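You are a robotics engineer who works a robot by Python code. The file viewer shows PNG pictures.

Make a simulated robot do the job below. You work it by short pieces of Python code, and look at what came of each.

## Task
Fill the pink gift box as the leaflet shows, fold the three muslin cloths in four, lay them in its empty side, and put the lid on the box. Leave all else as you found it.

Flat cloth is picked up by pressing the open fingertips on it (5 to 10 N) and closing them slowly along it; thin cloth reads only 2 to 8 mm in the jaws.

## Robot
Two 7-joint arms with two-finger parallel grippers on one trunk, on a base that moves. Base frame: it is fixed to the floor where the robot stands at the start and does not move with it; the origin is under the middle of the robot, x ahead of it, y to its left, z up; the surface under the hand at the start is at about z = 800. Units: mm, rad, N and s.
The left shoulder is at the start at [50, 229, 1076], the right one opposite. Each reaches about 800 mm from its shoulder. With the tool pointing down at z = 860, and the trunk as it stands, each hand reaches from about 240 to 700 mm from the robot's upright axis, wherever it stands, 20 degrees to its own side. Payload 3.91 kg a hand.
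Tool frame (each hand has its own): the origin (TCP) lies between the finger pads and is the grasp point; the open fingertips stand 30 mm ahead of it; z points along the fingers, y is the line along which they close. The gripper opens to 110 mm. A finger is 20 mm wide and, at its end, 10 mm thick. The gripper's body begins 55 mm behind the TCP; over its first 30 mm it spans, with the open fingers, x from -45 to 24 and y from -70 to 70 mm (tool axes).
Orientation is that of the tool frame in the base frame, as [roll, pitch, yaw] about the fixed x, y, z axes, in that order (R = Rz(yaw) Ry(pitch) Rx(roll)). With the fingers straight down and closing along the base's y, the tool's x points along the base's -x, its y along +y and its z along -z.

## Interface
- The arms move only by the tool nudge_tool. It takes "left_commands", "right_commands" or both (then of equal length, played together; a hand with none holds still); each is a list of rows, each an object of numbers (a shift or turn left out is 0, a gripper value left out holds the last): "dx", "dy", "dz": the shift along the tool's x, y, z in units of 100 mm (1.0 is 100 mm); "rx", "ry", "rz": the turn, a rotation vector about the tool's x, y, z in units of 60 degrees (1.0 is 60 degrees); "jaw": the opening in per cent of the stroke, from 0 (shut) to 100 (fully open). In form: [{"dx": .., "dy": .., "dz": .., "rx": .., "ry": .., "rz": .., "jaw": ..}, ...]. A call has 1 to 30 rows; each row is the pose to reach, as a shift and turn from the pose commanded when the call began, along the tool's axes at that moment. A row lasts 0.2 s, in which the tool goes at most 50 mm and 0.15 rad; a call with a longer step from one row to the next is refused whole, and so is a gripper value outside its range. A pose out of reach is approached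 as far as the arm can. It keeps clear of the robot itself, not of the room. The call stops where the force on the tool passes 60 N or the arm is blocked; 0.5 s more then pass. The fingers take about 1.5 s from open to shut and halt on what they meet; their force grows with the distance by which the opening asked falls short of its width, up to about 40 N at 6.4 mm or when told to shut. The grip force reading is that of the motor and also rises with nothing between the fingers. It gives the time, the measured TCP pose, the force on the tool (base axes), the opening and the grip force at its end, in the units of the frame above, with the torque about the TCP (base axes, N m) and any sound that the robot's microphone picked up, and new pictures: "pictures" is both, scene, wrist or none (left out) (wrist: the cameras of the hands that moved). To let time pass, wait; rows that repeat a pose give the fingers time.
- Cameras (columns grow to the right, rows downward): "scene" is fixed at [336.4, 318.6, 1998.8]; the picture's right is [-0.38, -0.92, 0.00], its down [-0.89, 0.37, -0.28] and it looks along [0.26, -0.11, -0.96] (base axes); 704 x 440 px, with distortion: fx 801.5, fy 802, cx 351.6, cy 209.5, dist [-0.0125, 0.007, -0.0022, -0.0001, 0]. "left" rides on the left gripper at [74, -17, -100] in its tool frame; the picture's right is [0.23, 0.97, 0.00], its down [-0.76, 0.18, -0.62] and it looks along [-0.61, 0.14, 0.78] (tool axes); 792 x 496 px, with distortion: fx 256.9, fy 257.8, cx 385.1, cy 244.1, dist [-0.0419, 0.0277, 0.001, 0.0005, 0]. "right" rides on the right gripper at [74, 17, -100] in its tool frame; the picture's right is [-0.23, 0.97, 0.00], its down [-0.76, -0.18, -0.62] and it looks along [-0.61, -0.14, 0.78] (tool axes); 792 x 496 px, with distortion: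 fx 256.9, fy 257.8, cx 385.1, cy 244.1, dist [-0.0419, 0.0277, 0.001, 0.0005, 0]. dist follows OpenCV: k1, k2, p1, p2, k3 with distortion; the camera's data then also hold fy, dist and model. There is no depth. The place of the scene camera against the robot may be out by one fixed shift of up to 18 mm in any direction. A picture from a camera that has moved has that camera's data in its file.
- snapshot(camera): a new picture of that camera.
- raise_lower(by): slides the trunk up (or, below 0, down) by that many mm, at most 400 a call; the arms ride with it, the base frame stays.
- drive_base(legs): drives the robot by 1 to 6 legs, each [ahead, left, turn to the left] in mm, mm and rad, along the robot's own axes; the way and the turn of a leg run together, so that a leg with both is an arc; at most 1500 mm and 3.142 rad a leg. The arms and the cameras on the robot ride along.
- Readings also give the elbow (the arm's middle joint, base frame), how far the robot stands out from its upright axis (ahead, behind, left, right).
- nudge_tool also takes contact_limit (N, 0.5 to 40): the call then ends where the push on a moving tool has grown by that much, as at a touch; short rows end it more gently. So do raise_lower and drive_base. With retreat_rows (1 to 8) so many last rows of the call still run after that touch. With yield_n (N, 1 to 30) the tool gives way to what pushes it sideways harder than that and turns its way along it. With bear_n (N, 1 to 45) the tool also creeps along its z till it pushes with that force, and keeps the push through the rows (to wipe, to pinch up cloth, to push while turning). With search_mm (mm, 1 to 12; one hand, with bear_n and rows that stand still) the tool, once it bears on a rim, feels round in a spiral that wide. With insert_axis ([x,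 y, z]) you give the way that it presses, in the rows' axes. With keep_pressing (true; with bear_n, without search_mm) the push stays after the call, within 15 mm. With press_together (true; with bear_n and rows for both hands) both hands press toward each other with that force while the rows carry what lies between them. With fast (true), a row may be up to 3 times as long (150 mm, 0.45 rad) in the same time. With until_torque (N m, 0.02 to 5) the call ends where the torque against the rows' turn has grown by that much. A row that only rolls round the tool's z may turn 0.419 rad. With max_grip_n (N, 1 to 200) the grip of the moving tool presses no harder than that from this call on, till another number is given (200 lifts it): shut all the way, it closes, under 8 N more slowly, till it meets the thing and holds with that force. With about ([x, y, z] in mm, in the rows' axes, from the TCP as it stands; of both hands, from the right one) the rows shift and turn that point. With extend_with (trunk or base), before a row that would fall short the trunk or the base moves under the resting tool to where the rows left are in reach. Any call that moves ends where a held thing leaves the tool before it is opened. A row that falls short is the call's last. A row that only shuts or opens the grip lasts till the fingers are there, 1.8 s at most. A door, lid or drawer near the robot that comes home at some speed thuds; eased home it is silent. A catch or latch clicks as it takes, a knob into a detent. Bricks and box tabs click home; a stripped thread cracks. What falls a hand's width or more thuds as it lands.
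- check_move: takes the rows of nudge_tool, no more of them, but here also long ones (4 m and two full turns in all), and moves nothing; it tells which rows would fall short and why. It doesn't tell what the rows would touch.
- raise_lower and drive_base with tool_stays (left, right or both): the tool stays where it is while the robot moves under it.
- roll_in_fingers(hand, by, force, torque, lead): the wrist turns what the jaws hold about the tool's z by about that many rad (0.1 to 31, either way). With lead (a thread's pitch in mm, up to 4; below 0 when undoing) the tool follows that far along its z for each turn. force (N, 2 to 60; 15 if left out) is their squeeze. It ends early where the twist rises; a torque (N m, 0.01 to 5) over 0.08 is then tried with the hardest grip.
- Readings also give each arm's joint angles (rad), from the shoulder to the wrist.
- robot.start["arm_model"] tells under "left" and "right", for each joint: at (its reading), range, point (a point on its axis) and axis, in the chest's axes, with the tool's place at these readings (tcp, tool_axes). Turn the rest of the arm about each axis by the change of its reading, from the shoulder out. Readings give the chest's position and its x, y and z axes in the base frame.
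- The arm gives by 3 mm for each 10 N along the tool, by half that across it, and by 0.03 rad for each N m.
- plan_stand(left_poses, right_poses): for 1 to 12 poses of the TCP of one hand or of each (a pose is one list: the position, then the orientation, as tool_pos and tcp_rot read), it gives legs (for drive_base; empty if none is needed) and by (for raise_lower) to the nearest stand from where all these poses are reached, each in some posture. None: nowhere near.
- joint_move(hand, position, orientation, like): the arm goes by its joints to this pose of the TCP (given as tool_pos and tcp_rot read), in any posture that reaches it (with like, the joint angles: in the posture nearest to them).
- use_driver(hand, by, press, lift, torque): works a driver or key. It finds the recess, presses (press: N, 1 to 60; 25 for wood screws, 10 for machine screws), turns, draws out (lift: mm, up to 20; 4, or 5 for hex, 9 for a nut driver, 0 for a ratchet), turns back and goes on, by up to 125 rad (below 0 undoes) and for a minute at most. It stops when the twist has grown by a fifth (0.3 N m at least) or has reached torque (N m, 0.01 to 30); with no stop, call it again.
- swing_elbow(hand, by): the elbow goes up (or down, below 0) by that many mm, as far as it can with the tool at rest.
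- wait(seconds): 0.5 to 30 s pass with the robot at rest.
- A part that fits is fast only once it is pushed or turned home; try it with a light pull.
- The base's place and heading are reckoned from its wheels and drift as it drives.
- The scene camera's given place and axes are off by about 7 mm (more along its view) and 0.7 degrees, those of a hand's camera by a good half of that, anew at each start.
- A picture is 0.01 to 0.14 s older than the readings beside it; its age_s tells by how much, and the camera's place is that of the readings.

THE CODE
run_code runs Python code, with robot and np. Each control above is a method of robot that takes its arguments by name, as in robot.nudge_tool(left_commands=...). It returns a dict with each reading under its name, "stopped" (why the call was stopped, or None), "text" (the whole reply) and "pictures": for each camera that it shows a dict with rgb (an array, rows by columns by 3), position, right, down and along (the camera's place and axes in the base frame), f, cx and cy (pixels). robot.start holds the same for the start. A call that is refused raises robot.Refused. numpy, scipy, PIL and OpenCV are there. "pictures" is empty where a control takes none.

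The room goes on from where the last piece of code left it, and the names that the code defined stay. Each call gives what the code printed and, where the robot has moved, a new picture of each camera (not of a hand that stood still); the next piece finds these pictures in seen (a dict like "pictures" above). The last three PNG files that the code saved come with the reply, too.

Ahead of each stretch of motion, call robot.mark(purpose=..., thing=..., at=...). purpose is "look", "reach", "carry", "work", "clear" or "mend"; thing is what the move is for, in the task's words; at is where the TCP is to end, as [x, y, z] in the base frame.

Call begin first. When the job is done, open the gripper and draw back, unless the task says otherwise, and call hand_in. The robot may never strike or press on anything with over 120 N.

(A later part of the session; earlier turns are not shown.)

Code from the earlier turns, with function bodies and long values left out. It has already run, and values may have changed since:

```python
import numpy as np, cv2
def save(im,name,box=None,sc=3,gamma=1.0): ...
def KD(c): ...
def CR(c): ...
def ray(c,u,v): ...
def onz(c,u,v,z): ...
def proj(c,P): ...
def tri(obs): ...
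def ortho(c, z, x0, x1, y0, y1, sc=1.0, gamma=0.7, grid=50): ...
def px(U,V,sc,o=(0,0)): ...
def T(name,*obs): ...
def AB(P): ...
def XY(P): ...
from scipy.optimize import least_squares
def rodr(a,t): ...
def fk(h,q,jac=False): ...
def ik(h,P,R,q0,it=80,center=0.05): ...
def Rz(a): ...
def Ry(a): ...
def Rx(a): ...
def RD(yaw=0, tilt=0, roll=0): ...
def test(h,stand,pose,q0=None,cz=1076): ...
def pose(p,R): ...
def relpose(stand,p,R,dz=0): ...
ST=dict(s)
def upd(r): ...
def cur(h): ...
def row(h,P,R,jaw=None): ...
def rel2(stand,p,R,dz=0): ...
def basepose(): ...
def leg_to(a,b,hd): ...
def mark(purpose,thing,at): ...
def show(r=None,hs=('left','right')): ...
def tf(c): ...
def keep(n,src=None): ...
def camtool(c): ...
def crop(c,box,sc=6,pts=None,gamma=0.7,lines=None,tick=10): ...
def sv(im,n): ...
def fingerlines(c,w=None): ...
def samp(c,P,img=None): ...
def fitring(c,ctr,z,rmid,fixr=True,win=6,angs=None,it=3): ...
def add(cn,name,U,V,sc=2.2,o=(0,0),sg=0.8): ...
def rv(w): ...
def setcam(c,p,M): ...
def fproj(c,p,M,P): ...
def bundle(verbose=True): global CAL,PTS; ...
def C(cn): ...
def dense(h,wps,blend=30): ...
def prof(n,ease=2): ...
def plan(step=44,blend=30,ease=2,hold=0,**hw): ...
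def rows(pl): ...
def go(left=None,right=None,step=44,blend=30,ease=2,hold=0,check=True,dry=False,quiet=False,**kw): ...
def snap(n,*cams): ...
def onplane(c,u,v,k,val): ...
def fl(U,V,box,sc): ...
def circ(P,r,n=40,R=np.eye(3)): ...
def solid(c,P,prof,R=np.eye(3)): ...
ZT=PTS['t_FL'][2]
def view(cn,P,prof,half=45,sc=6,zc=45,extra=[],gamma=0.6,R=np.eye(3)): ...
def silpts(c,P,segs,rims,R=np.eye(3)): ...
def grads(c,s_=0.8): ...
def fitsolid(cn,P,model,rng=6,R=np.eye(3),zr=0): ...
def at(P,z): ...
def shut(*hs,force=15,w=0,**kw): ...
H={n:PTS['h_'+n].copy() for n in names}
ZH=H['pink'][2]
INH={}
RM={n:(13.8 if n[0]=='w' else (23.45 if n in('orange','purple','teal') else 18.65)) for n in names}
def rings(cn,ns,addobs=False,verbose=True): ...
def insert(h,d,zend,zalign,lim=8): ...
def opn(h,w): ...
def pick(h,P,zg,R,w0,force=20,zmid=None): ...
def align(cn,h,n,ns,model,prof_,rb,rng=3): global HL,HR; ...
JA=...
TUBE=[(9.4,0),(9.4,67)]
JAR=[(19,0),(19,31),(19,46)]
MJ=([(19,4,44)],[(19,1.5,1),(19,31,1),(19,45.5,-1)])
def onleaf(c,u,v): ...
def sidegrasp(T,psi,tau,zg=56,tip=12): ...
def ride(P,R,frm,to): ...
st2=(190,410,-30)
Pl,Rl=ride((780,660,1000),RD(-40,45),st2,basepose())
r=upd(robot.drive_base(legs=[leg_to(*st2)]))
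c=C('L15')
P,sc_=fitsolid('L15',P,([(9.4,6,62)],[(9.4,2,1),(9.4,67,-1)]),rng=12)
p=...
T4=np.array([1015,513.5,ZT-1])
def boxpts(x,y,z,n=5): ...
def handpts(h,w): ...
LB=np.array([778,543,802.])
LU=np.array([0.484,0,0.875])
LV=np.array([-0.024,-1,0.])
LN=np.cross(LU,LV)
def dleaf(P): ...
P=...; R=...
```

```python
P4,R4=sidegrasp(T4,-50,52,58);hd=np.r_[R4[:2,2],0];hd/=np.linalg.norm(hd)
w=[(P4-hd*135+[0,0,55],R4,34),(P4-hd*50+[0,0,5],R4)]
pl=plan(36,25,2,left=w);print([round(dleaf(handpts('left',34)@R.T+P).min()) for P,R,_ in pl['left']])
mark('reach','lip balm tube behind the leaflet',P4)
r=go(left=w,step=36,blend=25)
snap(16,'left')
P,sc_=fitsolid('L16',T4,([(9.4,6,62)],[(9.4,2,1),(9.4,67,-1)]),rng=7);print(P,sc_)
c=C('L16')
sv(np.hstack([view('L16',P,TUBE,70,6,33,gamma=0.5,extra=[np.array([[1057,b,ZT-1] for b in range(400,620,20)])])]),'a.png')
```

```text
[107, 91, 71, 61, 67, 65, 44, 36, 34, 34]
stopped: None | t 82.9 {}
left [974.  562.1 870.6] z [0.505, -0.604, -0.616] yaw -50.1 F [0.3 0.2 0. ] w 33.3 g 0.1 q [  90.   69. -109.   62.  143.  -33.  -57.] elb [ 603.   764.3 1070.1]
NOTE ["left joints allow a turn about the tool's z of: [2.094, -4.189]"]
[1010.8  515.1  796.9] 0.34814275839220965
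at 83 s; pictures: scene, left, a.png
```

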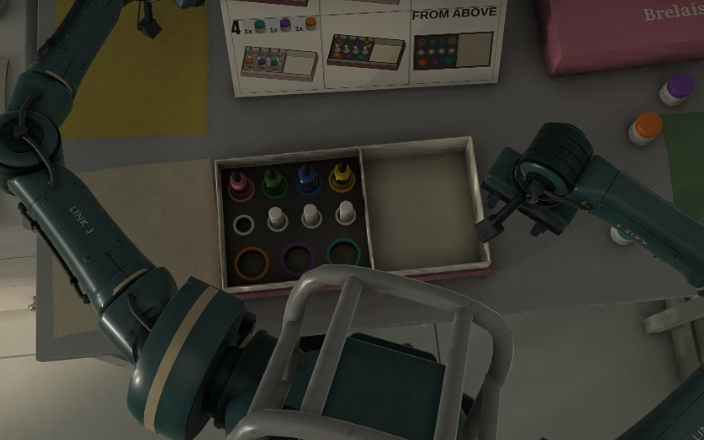

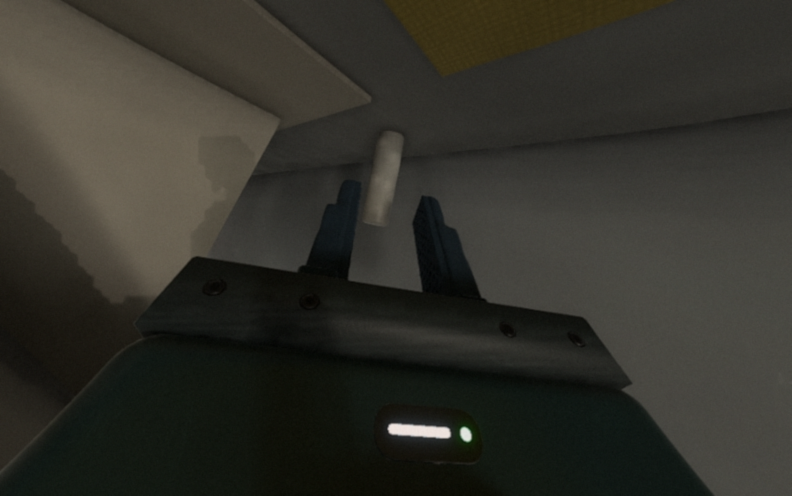

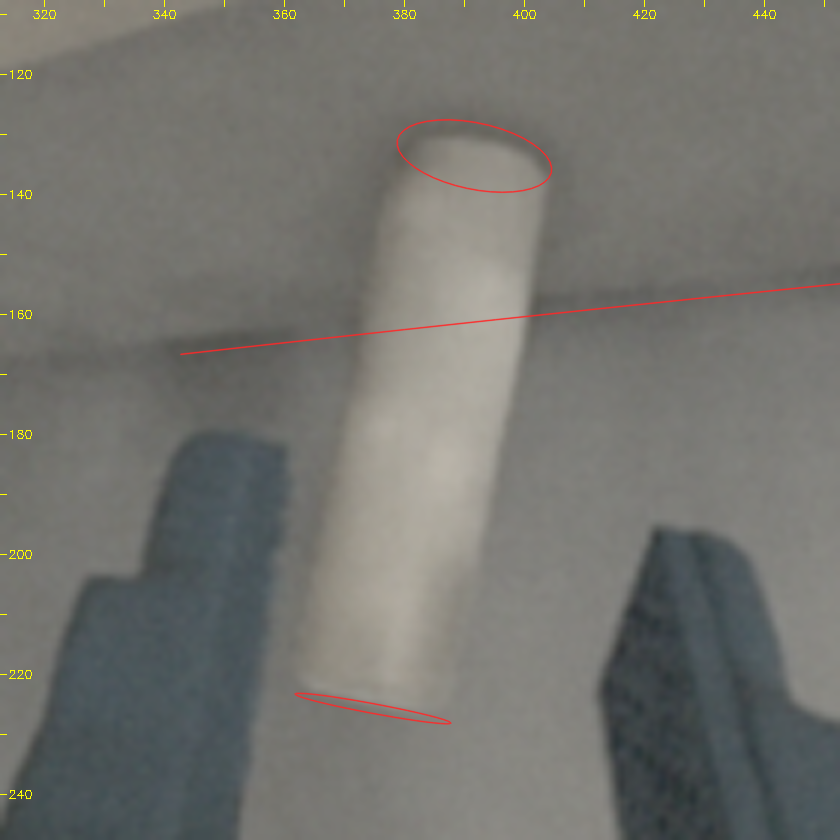

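```python
T4=np.array([1012.7,512.9,ZT-1])
P4,R4=sidegrasp(T4,-50,52,58,tip=11)
mark('reach','lip balm tube behind the leaflet',P4)
r=go(left=[(P4-hd*30+[0,0,1],R4),(P4,R4,32)],step=8,blend=5,ease=1,contact_limit=6)
assert r['stopped'] is None
r=shut('left',force=25)
```

```text
stopped: None | t 85.4 {}
left [1003.5  525.1  867.6] z [0.506, -0.603, -0.616] yaw -50.0 F [ 0.3 -0.6 -0.1] w 33.3 g 0.0 q [  84.   60. -102.   51.  141.  -35.  -56.] elb [ 627.6  722.4 1056.9]
NOTE ["left joints allow a turn about the tool's z of: [2.094, -4.189]"]
stopped: None | t 86.5 {}
left [1003.5  525.   867.4] z [0.506, -0.603, -0.616] yaw -50.0 F [ 0.2 -0.4 -0.1] w 17.7 g 23.7 q [  84.   60. -102.   51.  141.  -35.  -56.] elb [ 627.6  722.4 1056.9]
at 87 s; pictures: scene, left
```

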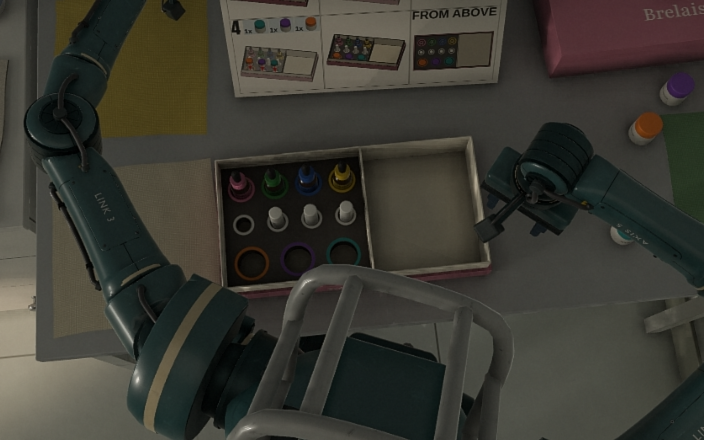

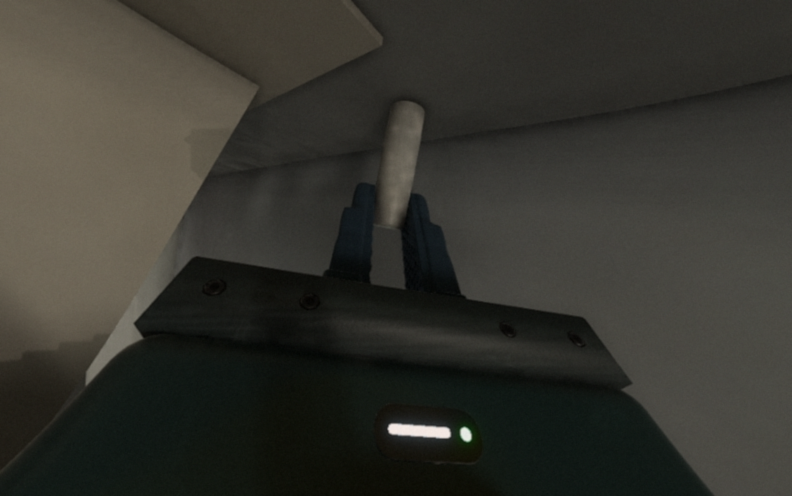

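```python
keep(17)
P,sc_=fitsolid('L17',T4,([(9.4,4,42)],[(9.4,1.5,1)]),rng=5);print(P,sc_)
p,R=cur('left');INH['left']=R.T@(P-p);AX4=R.T;print(INH['left'])
sv(view('L17',P,TUBE,80,5,33,gamma=0.5),'a.png')
w=[(p+[0,0,14]-hd*6,R4),(p-hd*140+[0,0,35],R4),((760,640,995),RD(-40,52))]
pl=plan(36,20,2,left=w);print([round(dleaf(handpts('left',18)@R.T+P).min()) for P,R,_ in pl['left']])
mark('carry','lip balm tube',(760,640,995))
r=go(left=w,step=34,blend=20)
st3=(150,337,9)
mark('carry','lip balm tube',ride(*cur('left'),basepose(),st3)[0])
r=upd(robot.drive_base(legs=[leg_to(*st3)]));show(r);print(basepose())
```

```text
[1013.3  514.2  796.9] 0.4445504567166568
[46.6  0.6 54.9]
[23, 24, 30, 35, 56, 76, 67, 60, 69, 89, 106, 115]
stopped: None | t 89.4 {}
left [759.1 639.5 993.9] z [0.603, -0.506, -0.616] yaw -40.2 F [ 0.6  0.2 -0.5] w 17.7 g 23.5 q [ 95. 116. -86. 122.  97. -46.  -7.] elb [ 390.4  891.2 1069. ]
NOTE ["left joints allow a turn about the tool's z of: [2.793, -3.142]"]
stopped: None | t 91.6 {}
left [451.6 873.6 993.9] z [0.788, -0.016, -0.615] yaw -1.3 F [ 0.6 -0.  -0.4] w 17.7 g 23.2 q [ 95. 116. -87. 122.  97. -46.  -7.] elb [   5.8  837.6 1068.8]
right [548.3 340.  995.7] z [-0.002, 0.002, -1.0] yaw -0.4 F [-0.   0.1 -0.4] w 55.6 g 0.1 q [104.  27. -86. 107. -75.  96. -89.] elb [ 530.7   42.4 1148.8]
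(np.float64(159.83653938203372), np.float64(340.8374109137311), np.float64(8.594366926962346))
at 92 s; pictures: scene, right, left, a.png
```

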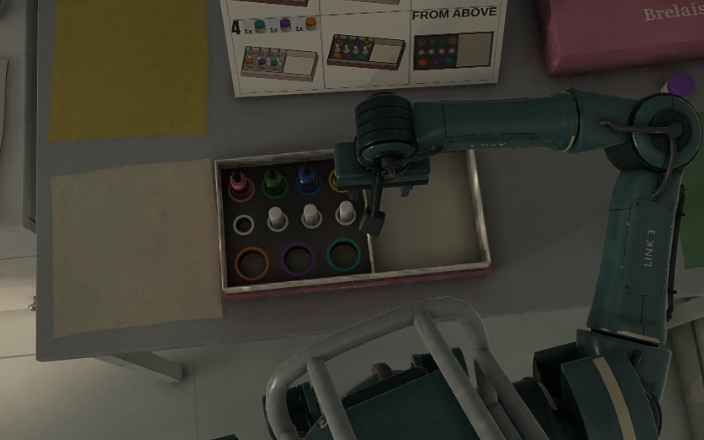

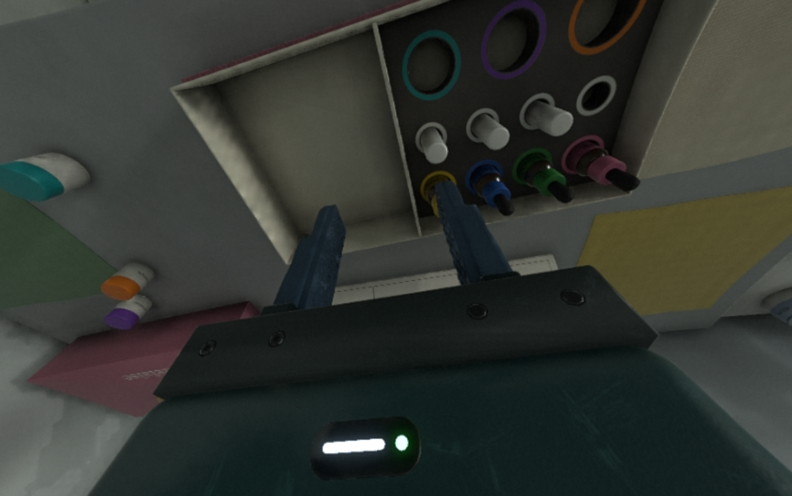

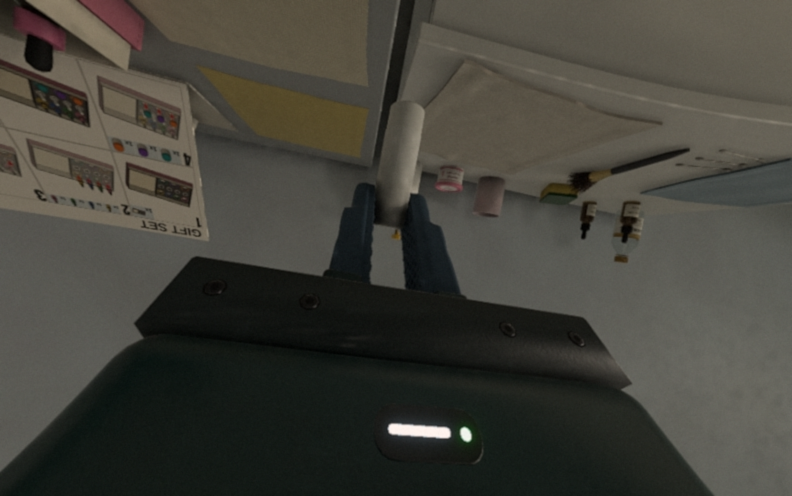

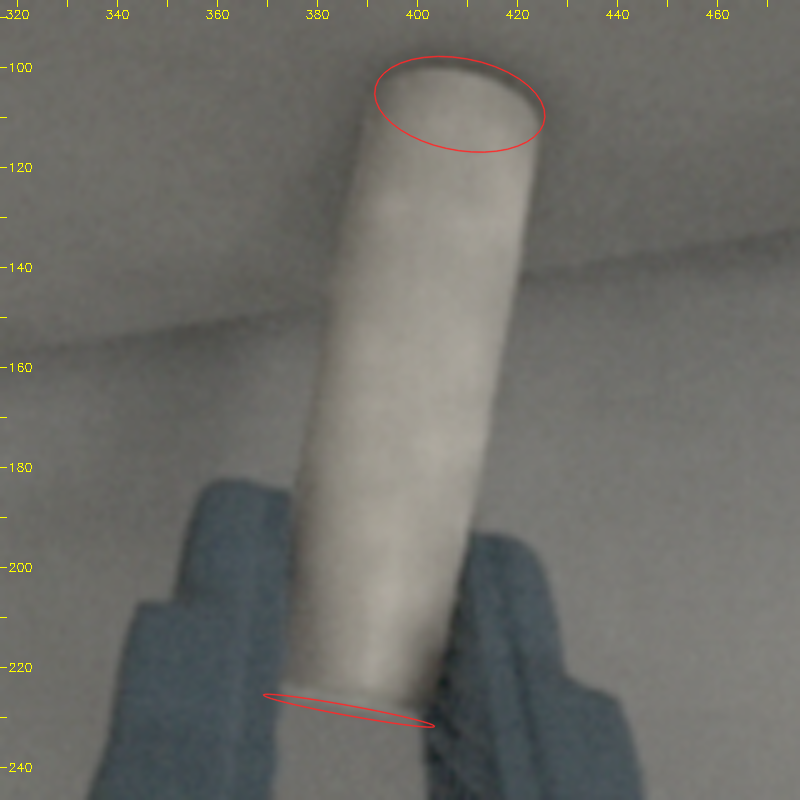

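```python
keep(18)
c=C('R18');d0=onz(c,432,66,ZH+1)-H['teal'];print(d0)
H0={k:v.copy() for k,v in H.items()}
H={k:v+[d0[0],d0[1],0] for k,v in H0.items()}
HR=rings('R18',['w0','teal','purple','orange'])
dR=HR['w0']-np.array([557.2,537.0,824.3]);print('w0',HR['w0'],dR)
W0=HR['w0']+[4.3,-1.3,-2.6]
R5=RD(3,52);T_=W0+[0,0,11]-R5@INH['left']
mark('carry','lip balm tube',T_)
r=go(left=[((T_[0]-5,T_[1]+60,975),R5),(at(T_,962),R5),(T_,R5)],step=36,blend=16)
snap(19,'left','right','scene')
```

```text
[-3.1  1.2  1. ]
skip orange 40 23.47349266441845
foam shift [0.35, -1.07, 0.42] rot deg [0.01, 0.03, 0.23] n 3 rms px 0.04
w0 [557.3 537.3 823.8] [ 0.1  0.3 -0.5]
Traceback (most recent call last):
  File "code44", line 11, in <module>
    r=go(left=[((T_[0]-5,T_[1]+60,975),R5),(at(T_,962),R5),(T_,R5)],step=36,blend=16)
  File "code14", line 35, in go
    if 'every row is in reach' not in t: raise RuntimeError(t)
                                         ^^^^^^^^^^^^^^^^^^^^^
RuntimeError: left hand would fall short: row 7, 8, 9, 10, 11, 12, 13, 14 (row 7: joint 4 at its end (1 is at the shoulder); short by 19.0 mm and 0.0 rad; another posture of the arm reaches the last pose; with extend_with the robot looks for a place from which the rows are in reach)
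at 92 s; pictures: scene
```

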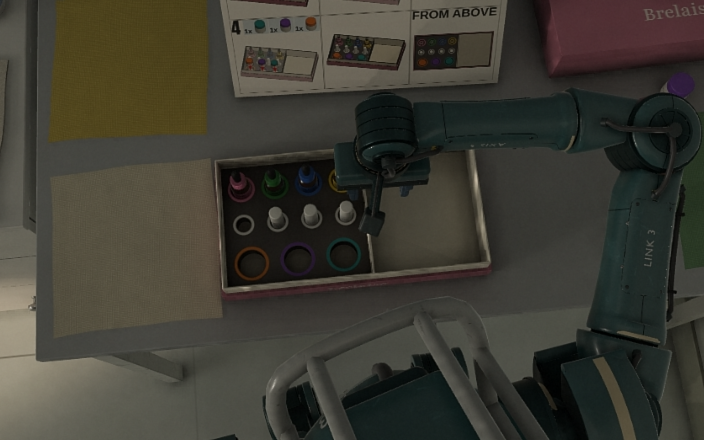

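```python
R5=RD(-20,52);T_=W0+[0,0,11]-R5@INH['left']
w=[((T_[0],T_[1]+70,965),R5),(at(T_,952),R5),(T_,R5)]
mark('carry','lip balm tube',T_)
r=go(left=w,step=36,blend=14)
snap(19,'left','right','scene')
p,R=cur('left');Pt=p+R@INH['left'];print('tube bottom',Pt)
print(fitring(C('L19'),W0,W0[2],13.8,False,angs=np.arange(60,300,4)))
ex=[circ(W0,11.3),circ(W0,16.3)]
sv(np.hstack([view('L19',Pt,TUBE,70,5,20,extra=ex,gamma=0.5),view('R19',Pt+[-4.3,1.3,2.6],TUBE,70,5,20,extra=[e+[-4.3,1.3,2.6] for e in ex])]),'a.png')
```

```text
stopped: None | t 94.8 {}
left [547.5 540.5 902.2] z [0.74, -0.269, -0.617] yaw -19.9 F [0.4 0.4 0. ] w 17.7 g 23.5 q [ 79.  63. -93. 140.  32. -55.  65.] elb [ 278.3  861.5 1047. ]
NOTE ["left joints allow a turn about the tool's z of: [4.712, -3.142]"]
tube bottom [561.2 536.1 831.7]
(array([566.4, 535.3, 821.2]), np.float64(14.192311899046421), np.int64(60))
at 95 s; pictures: scene, left, a.png
```

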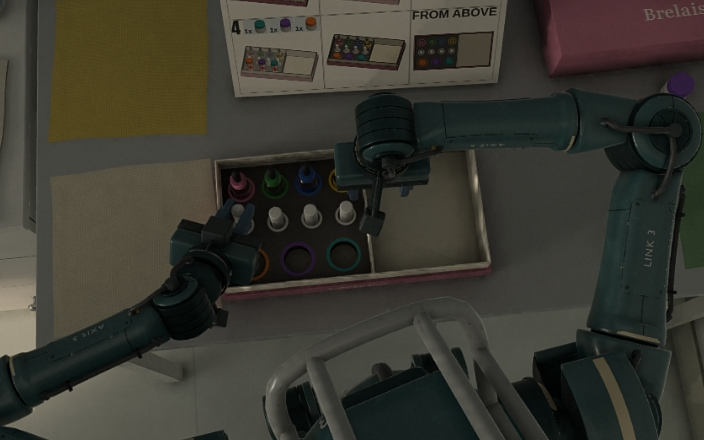

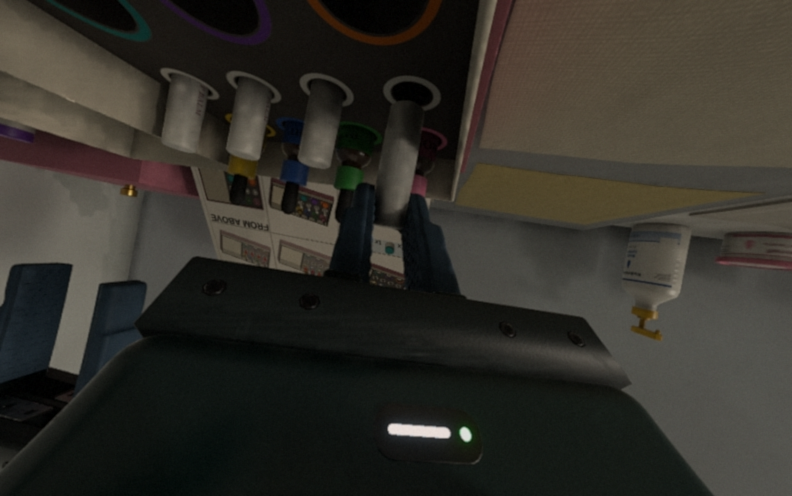

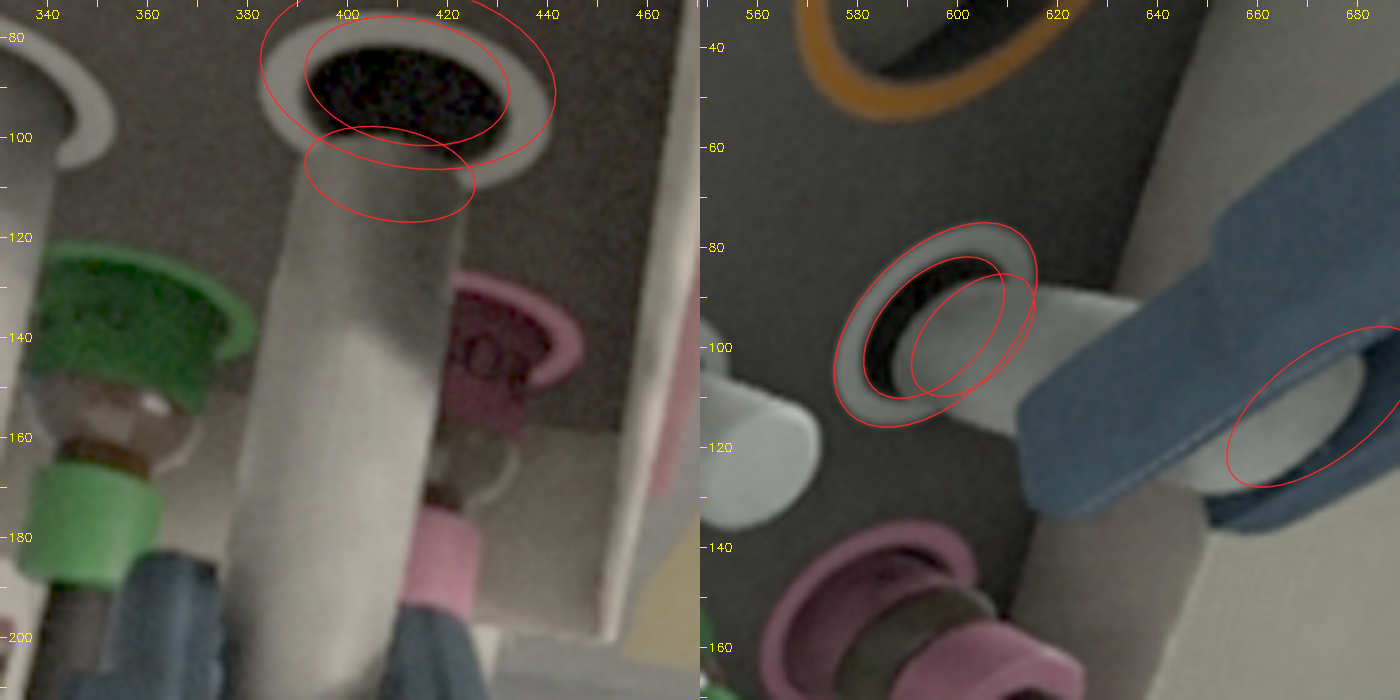

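```python
c=C('L19');ob=[]
Hn={k:HR[k]+[7,-1.3,-2] for k in HR}
for n,angs in(('w0',np.arange(60,300,4)),('w1',np.arange(80,250,4)),('w2',np.arange(70,220,4)),('w3',np.arange(60,200,4)),('orange',np.arange(-70,60,3)),('purple',np.arange(-80,50,3)),('teal',np.arange(-80,30,3))):
    P,r_,inl=fitring(c,Hn[n],Hn[n][2],RM[n],True,angs=angs,win=7);print(n,P-Hn[n],inl,len(angs))
    if inl>0.6*len(angs): ob.append((n,proj(c,P)[0]))
Hs=np.array([Hn[n] for n,_ in ob]);ctr=Hs.mean(0);uv=np.array([u for _,u in ob])
f=lambda x,P:(P-ctr)@rv(x[3:]).T+ctr+x[:3]
r_=least_squares(lambda x:np.r_[((fproj(c,c['position'],CR(c),f(x,Hs))-uv)/0.5).ravel(),x[3:]/0.008,x[2]/4],np.zeros(6));print(r_.x,r_.fun[:-4]*.5)
print('left: hole',f(r_.x,Hn['w0']),'tube',Pt)
HR2=rings('R19',['teal','purple','orange'])
for dz in(6,8,10):
    P,sc_=fitsolid('R19',HR2['w0']+[0,0,dz],([(9.4,3,20)],[(9.4,1.5,1)]),rng=4);print('right',dz,P-HR2['w0'],sc_)
sv(view('R19',P,TUBE,35,12,10,extra=[circ(HR2['w0'],11.3)]),'a.png')
```

```text
w0 [ 0.8 -0.5  0. ] 60 60
w1 [ 0.5 -1.4  0. ] 43 43
w2 [ 0.3 -2.2  0. ] 38 38
w3 [-0.1 -3.2  0. ] 35 35
orange [ 0.2 -0.3  0. ] 44 44
purple [-0.5 -1.5  0. ] 41 44
teal [-0.8 -3.5  0. ] 30 37
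[-2.   0.2  1.6 -0.   0.  -0. ] [ 0.2  0.1  0.   0.1 -0.2 -0.1 -0.1  0.  -0.1 -0.3 -0.1  0.4  0.2 -0.2]
left: hole [562.9 536.1 823.2] tube [561.2 536.1 831.7]
skip orange 40 23.45
foam shift [0.45, -1.34, 0.8] rot deg [0.02, 0.0, 0.17] n 2 rms px 0.02
right 6 [ 0.4 -1.2  6. ] 0.5719249053438047
right 8 [-0.2 -2.5  8. ] 0.5779830740294387
right 10 [-0.6 -3.5 10. ] 0.5854677111912969
at 95 s; pictures: a.png
```

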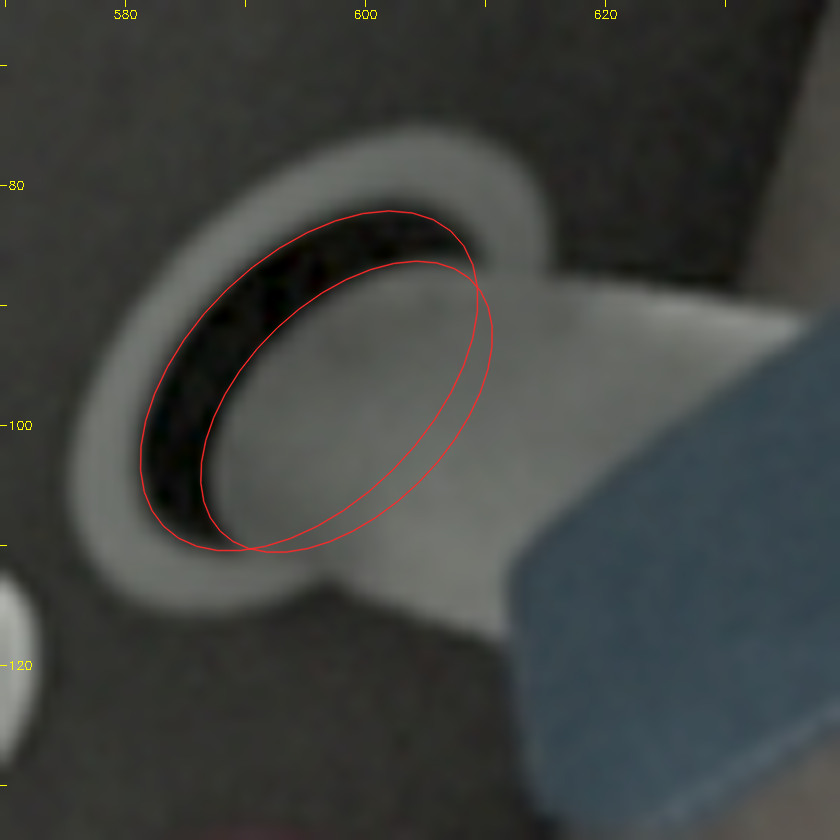

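```python
mark('carry','lip balm tube',at(cur('left')[0],873))
r=insert('left',(0.1,0.7),873,899,lim=6)
```

```text
stopped: None | t 96.5 {}
left [547.7 541.6 873.4] z [0.739, -0.27, -0.617] yaw -20.0 F [ 0.1  0.6 -0.1] w 17.7 g 23.4 q [ 74.  63. -94. 138.  25. -53.  67.] elb [ 276.5  859.9 1031.9]
NOTE ["left joints allow a turn about the tool's z of: [4.887, -3.316]"]
at 96 s; pictures: scene, left
```

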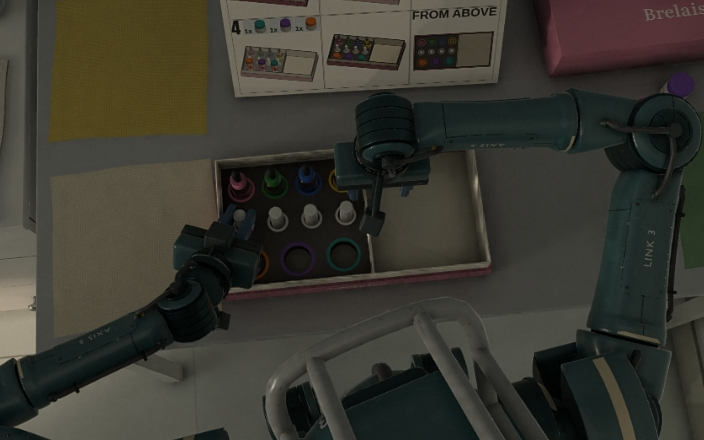

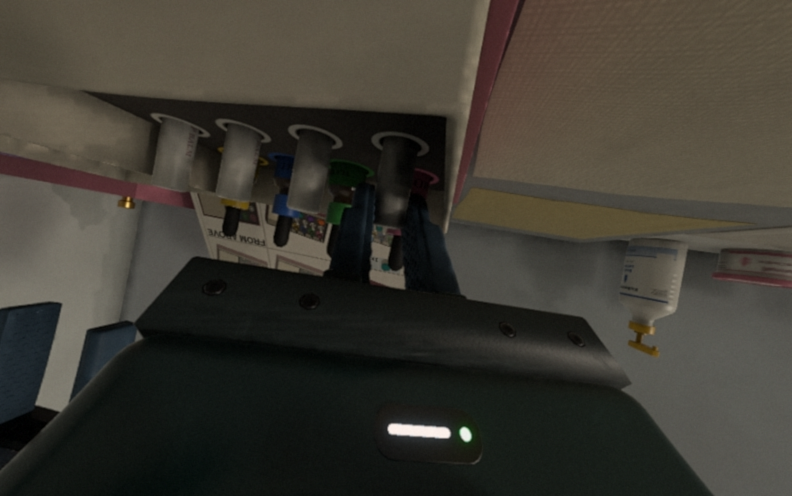

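```python
p,R=cur('left')
mark('clear','lip balm tube',(600,790,1000))
opn('left',26)
P,sc_=fitsolid('R10',JA['teal'],MJ,rng=6);print(P,sc_);JA['teal']=P
r=go(left=[(p-R[:,2]*12+[0,0,42],R)],step=24,quiet=True)
mark('reach','teal jar',at(JA['teal'],900))
r=go(left=[((545,620,975),RD(-15,40)),((600,790,1000),RD(0,0),40)],right=[(at(JA['teal'],965),RD(-15),60),(at(JA['teal'],900),None)],step=42,blend=20)
snap(20,'right')
P,sc_=fitsolid('R20',JA['teal'],MJ,rng=6);print(P,sc_);JA['teal']=P
sv(view('R20',P,JAR,50,6,22),'a.png')
```

```text
[503.7 -37.6 797.9] 0.45365641752848224
NOTE ["left joints allow a turn about the tool's z of: [4.712, -3.142]"]
stopped: None | t 101.4 {}
left [ 600.   789.7 1000.3] z [0.004, -0.004, -1.0] yaw -0.0 F [ 0.6 -0.1 -0.1] w 39.8 g 0.1 q [ 104.   56.  -90.   79.   96. -102.   14.] elb [ 311.2  845.2 1123. ]
right [503.4 -37.5 899.8] z [-0.004, -0.001, -1.0] yaw -14.8 F [-0.2  0.4 -0.2] w 58.8 g 0.0 q [  94.  101.  -91.  127.  -89.   93. -131.] elb [ 245.8 -190.4 1074.9]
NOTE ["left joints allow a turn about the tool's z of: [3.142, -2.793]", "right joints allow a turn about the tool's z of: [5.236, -0.698]"]
[504.2 -35.3 797.9] 0.4758764072182936
at 101 s; pictures: scene, right, left, a.png
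```

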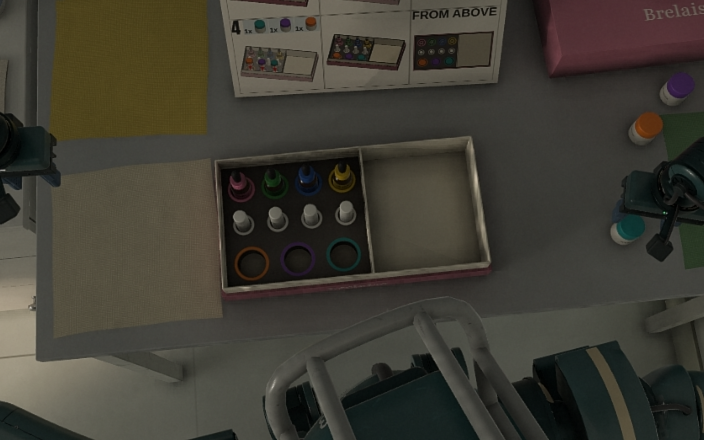

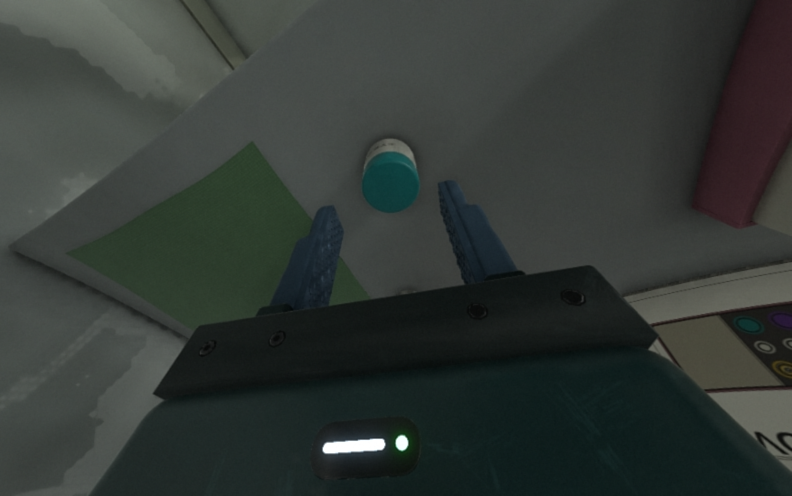

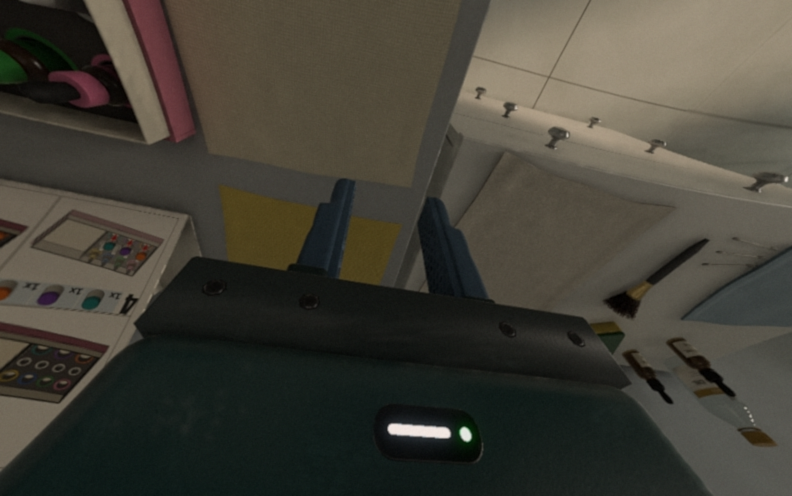

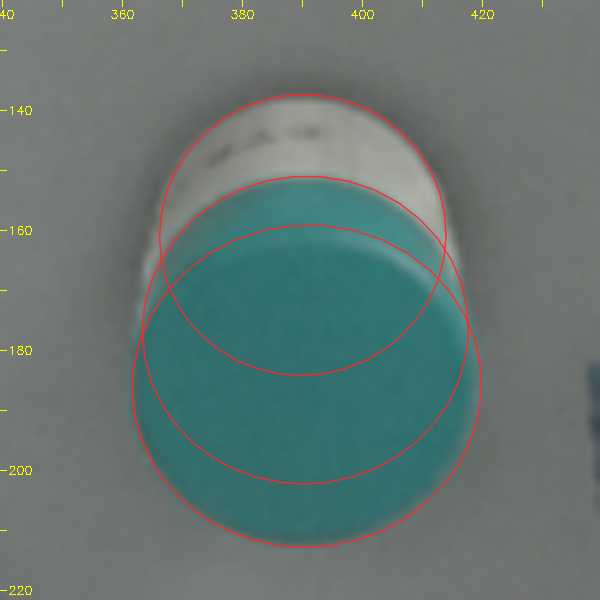

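```python
ZGJ=ZT+60
mark('reach','teal jar',at(JA['teal'],ZGJ))
p,R=pick('right',JA['teal'],ZGJ,RD(-15),54,force=25)
assert 35<ST['right_gripper_width']<40
INH['right']=R.T@(JA['teal']-p)
T_=at(HR['teal'],895)
mark('carry','teal jar',T_)
r=go(right=[(at(p,945),RD(-12)),((510,150,950),RD(0)),(at(T_,950),None),(T_,None)],step=42,blend=20)
H={k:HR[k].copy() for k in HR};ZH=824
MJH=([(19,4,22)],[(19,1.5,1),(19,31,1),(19,45.5,-1)])
snap(21,'right');d=align('R21','right','teal',['purple','orange'],MJH,JAR,19)
print(fitring(C('R21'),HR['teal'],HR['teal'][2],RM['teal'],True,angs=np.arange(110,250,3)))
```

```text
NOTE ["right joints allow a turn about the tool's z of: [5.236, -0.698]"]
stopped: None | t 103.8 {}
right [503.8 -35.3 858.3] z [0.007, -0.002, -1.0] yaw -15.3 F [-0.2 -0.2 -0.5] w 36.9 g 23.4 q [  93.  101.  -98.  127.  -94.   85. -130.] elb [ 245.5 -190.5 1072.8]
stopped: None | t 107.4 {}
right [499.1 391.9 895.7] z [-0.0, 0.004, -1.0] yaw 0.3 F [ 0.2 -0.2 -0.8] w 36.9 g 23.3 q [ 96.  17. -94. 112. -86.  86. -77.] elb [ 546.2   95.  1106.1]
NOTE ["right joints allow a turn about the tool's z of: [4.363, -1.571]"]
foam shift [0.15, 0.58, 0.29] rot deg [0.04, 0.0, -0.04] n 2 rms px 0.01
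thing [499.7 391.9 835.3] 0.52 in hand [-0.6 -0.3 60.4] hole [499.7 391.9 824. ] d [-0.   0.1]
(array([499.8, 391.7, 824. ]), 23.45, np.int64(47))
at 107 s; pictures: scene, right, a.png
```

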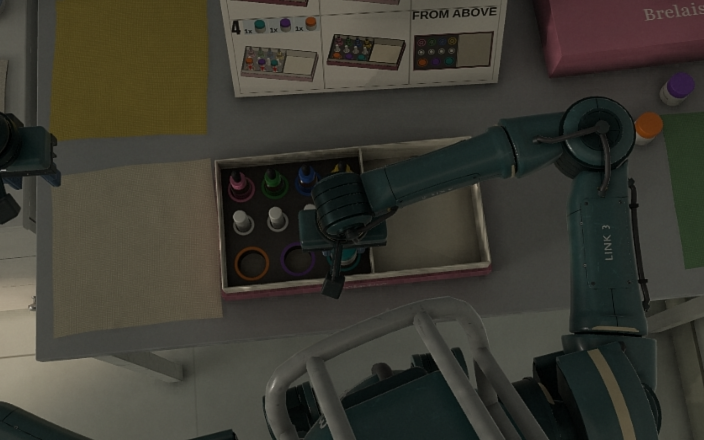

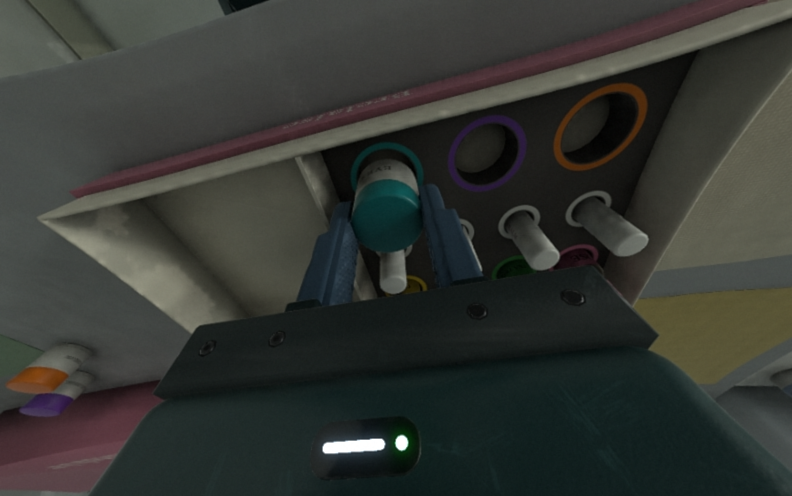

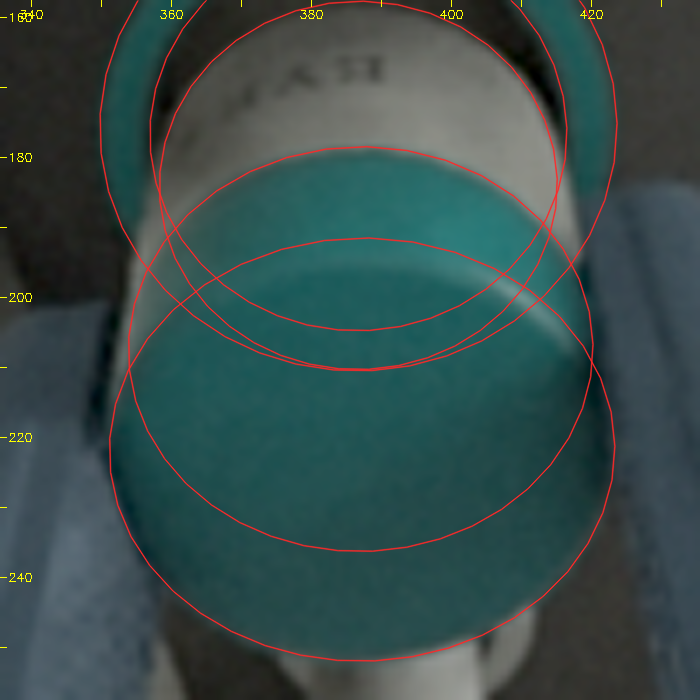

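```python
mark('carry','teal jar',at(HR['teal'],862))
r=insert('right',d,862,890)
p,R=cur('right');assert p[2]<867,p
mark('clear','teal jar',at(p,940))
opn('right',44)
RC=RD(-25);Pp=JA['purple']+[1,2,0]
mark('reach','purple jar',at(Pp,900))
r=go(right=[(at(p,945),R),((540,200,955),RD(-8),54),(at(Pp,945),RC,58),(at(Pp,900),None)],step=42,blend=18)
snap(22,'right');out=[]
for k in('orange','purple'):
    P,sc_=fitsolid('R22',JA[k],MJ,rng=6);print(k,P,sc_);JA[k]=P;out.append(view('R22',P,JAR,75,4,22))
sv(np.hstack(out),'a.png')
```

```text
stopped: None | t 109.2 {}
right [499.5 391.6 862.4] z [-0.0, 0.006, -1.0] yaw 0.3 F [0.3 0.1 0. ] w 36.9 g 23.4 q [ 92.  17. -97. 111. -90.  83. -77.] elb [ 547.    96.1 1088.1]
NOTE ["right joints allow a turn about the tool's z of: [4.363, -1.571]"]
stopped: None | t 114.2 {}
right [ 720.6 -155.   901.4] z [-0.002, -0.005, -1.0] yaw -25.2 F [-0.2 -0.4 -0.1] w 56.9 g 0.1 q [  93.   66.  -92.   57.  -90.   91. -156.] elb [ 422.  -130.1 1085. ]
NOTE ["right joints allow a turn about the tool's z of: [5.585, -0.175]"]
code19:8: RuntimeWarning: invalid value encountered in arccos
  a=a0+sg*np.arccos(r/d);n=np.array([np.cos(a),np.sin(a),0])
orange [ 652.8 -100.4  797.9] nan
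purple [ 723.5 -154.1  797.9] 0.43838437871871155
at 114 s; pictures: scene, right, a.png
```

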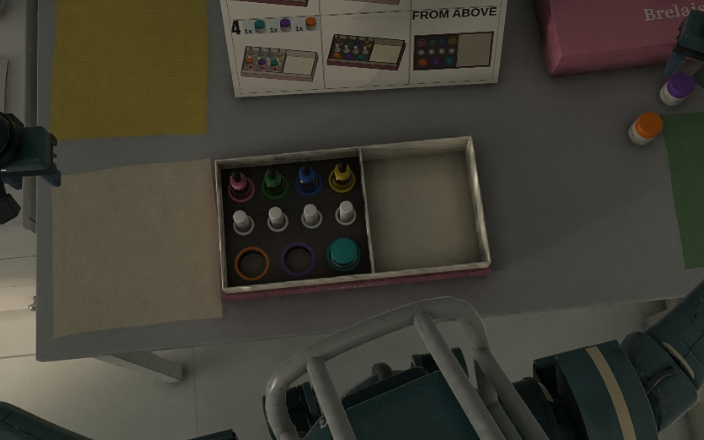

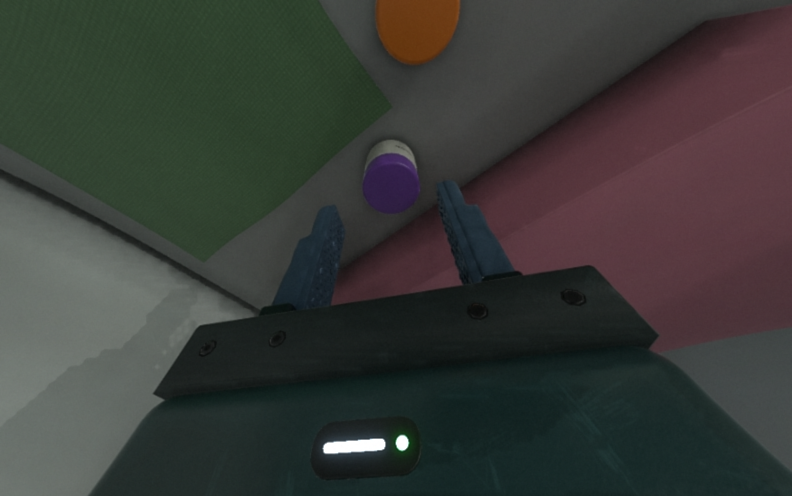

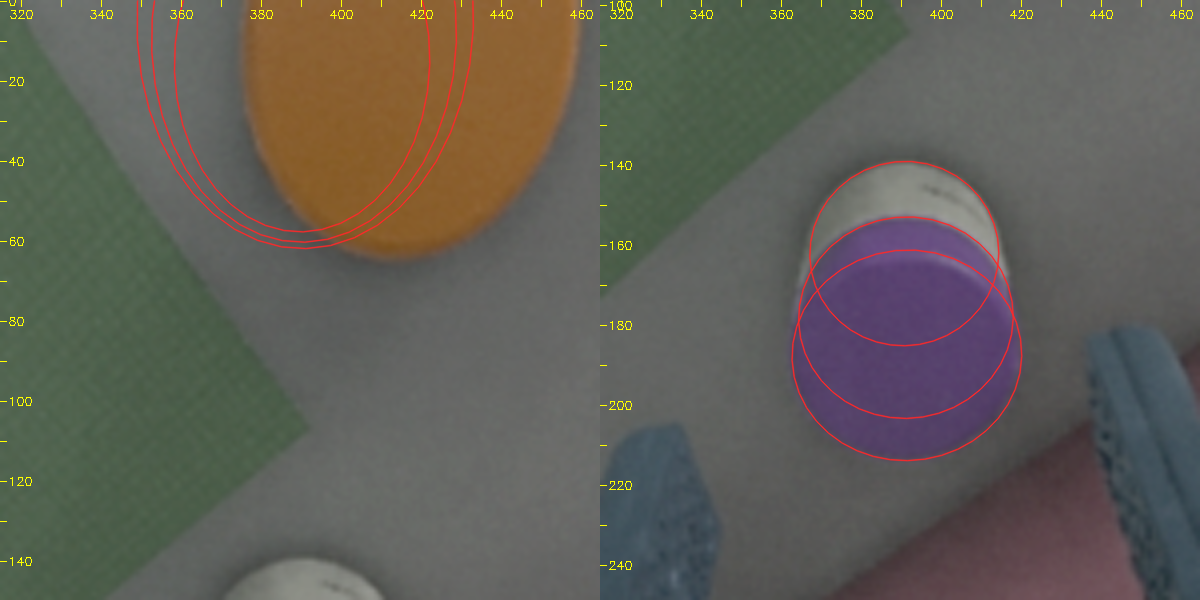

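```python
JA['orange']=np.array([661.2,-91.2,ZT])
mark('reach','purple jar',at(JA['purple'],ZGJ))
p,R=pick('right',JA['purple'],ZGJ,RC,52,force=25)
assert 35<ST['right_gripper_width']<40
INH['right']=R.T@(JA['purple']-p)
T_=at(HR['purple'],895)
mark('carry','purple jar',T_)
r=go(right=[(at(p,950),RC),((520,200,955),RD(0)),(at(T_,955),None),(T_,None)],step=43,blend=20)
snap(23,'right');c=C('R23')
p,R=cur('right');P,sc_=fitsolid('R23',p+R@INH['right'],MJH,rng=3)
Hh,_,inl=fitring(c,HR['purple'],824,RM['purple'],True,angs=np.arange(110,250,3));Ho=fitring(c,HR['orange'],824,RM['orange'],False);d=(Hh-P)[:2]
print(P,sc_,Hh,inl,Ho,HR['orange'],'d',d)
sv(view('R23',P,JAR,60,6,15,extra=[circ(Hh,21),circ(Hh,26)]),'a.png')
```

```text
NOTE ["right joints allow a turn about the tool's z of: [5.585, -0.175]"]
stopped: None | t 116.5 {}
right [ 724.  -154.1  857.2] z [-0.003, 0.002, -1.0] yaw -25.2 F [-0.5  0.2  0. ] w 36.9 g 23.3 q [  87.   65.  -92.   55.  -88.   86. -156.] elb [ 426.4 -126.7 1070. ]
stopped: None | t 121.3 {}
right [495.8 459.2 894.4] z [0.005, 0.002, -1.0] yaw 0.1 F [-0.3  0.2 -0.5] w 36.9 g 23.1 q [ 96.   5. -95.  99. -85.  85. -77.] elb [ 544.1  163.  1111.2]
NOTE ["right joints allow a turn about the tool's z of: [4.363, -1.571]"]
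[495.6 459.1 835.1] 0.5243252150480133 [498.5 459.4 824. ] 47 (array([497.3, 528.1, 824. ]), np.float64(23.47871205797336), np.int64(72)) [497.2 528.6 824.1] d [2.9 0.2]
at 121 s; pictures: scene, right, a.png
```

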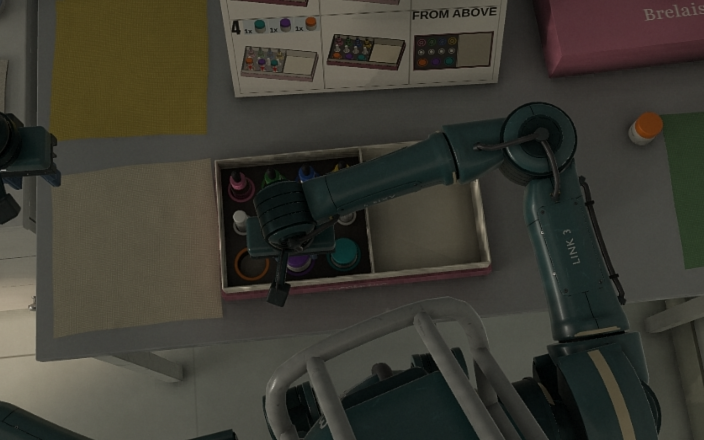

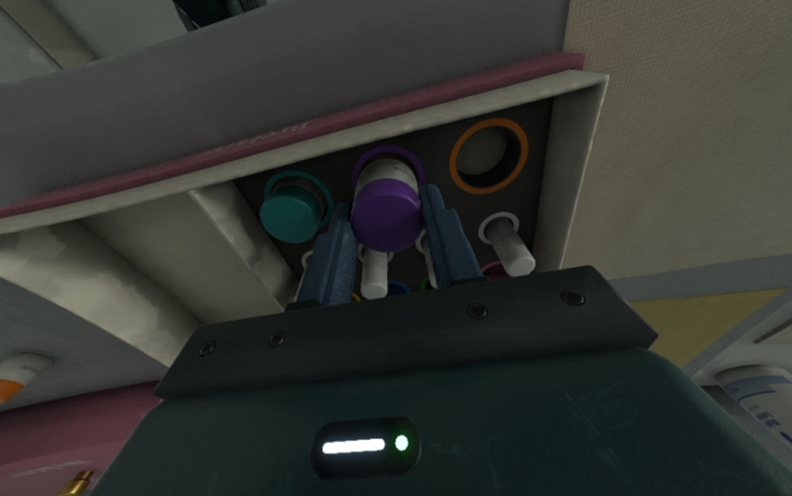

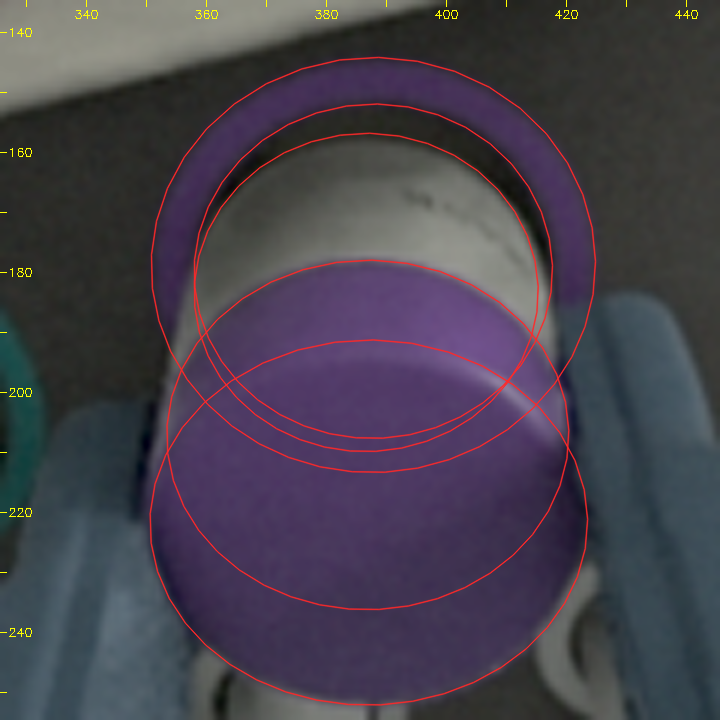

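```python
mark('carry','purple jar',at(Hh,861))
r=insert('right',d,860.8,888)
p,R=cur('right');assert p[2]<866,p
mark('clear','purple jar',at(p,940))
opn('right',44)
RC=RD(-20)
mark('reach','orange jar',at(JA['orange'],ZGJ))
r=go(right=[(at(p,948),R),((530,200,955),RD(-8),54),(at(JA['orange'],945),RC,58),(at(JA['orange'],900),None),(at(JA['orange'],ZGJ),None,54)],step=42,blend=18,ease=3)
snap(24,'right')
p,R=cur('right');P,sc_=fitsolid('R24',JA['orange'],MJH,rng=6);print(P,sc_,P-p);assert np.linalg.norm((P-p)[:2])<4
shut('right',force=25)
assert 35<ST['right_gripper_width']<40
p,R=cur('right');INH['right']=R.T@(P-p);INH['right'][1]=0
T_=at(Ho[0],895)
mark('carry','orange jar',T_)
r=go(right=[(at(p,950),RC),((515,200,958),RD(0)),(at(T_,958),None),(T_,None)],step=43,blend=20)
snap(25,'right');c=C('R25')
p,R=cur('right');P,sc_=fitsolid('R25',p+R@INH['right'],MJH,rng=3)
Hh,_,inl=fitring(c,Ho[0],824,RM['orange'],True,angs=np.arange(110,250,3));d=(Hh-P)[:2]
print(P,sc_,Hh,inl,'d',d)
sv(view('R25',P,JAR,60,6,15,extra=[circ(Hh,21),circ(Hh,26)]),'a.png')
```

```text
stopped: None | t 123.0 {}
right [499.1 459.8 861.5] z [0.005, 0.002, -1.0] yaw 0.1 F [-0.   0.4  0.3] w 36.9 g 23.3 q [ 93.   4. -98.  99. -88.  82. -77.] elb [ 545.5  165.6 1093.1]
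NOTE ["right joints allow a turn about the tool's z of: [4.363, -1.571]"]
stopped: None | t 128.2 {}
right [662.6 -91.8 858.7] z [0.001, -0.002, -1.0] yaw -19.9 F [ 0.1  0.1 -0.3] w 54.1 g 0.0 q [  89.   77.  -95.   86.  -90.   85. -143.] elb [ 371.3 -160.7 1077. ]
NOTE ["right joints allow a turn about the tool's z of: [5.411, -0.524]"]
[662.  -92.4 797.9] 0.4776092974867153 [ -0.6  -0.6 -60.8]
stopped: None | t 129.2 {}
right [662.7 -91.8 858.8] z [0.002, -0.003, -1.0] yaw -19.9 F [-0.4 -0.   0.1] w 36.9 g 22.6 q [  89.   77.  -95.   86.  -90.   84. -143.] elb [ 371.3 -160.7 1077. ]
stopped: None | t 133.9 {}
right [496.6 528.4 896. ] z [-0.003, -0.002, -1.0] yaw -0.2 F [-0.2  0.3 -0.9] w 36.9 g 22.8 q [ 96.  -8. -95.  83. -83.  85. -80.] elb [ 526.3  230.9 1110. ]
NOTE ["right joints allow a turn about the tool's z of: [4.538, -1.571]"]
[495.7 528.  835.1] 0.4941233460864756 [497.2 527.5 824. ] 47 d [ 1.5 -0.5]
at 134 s; pictures: scene, right, a.png
```

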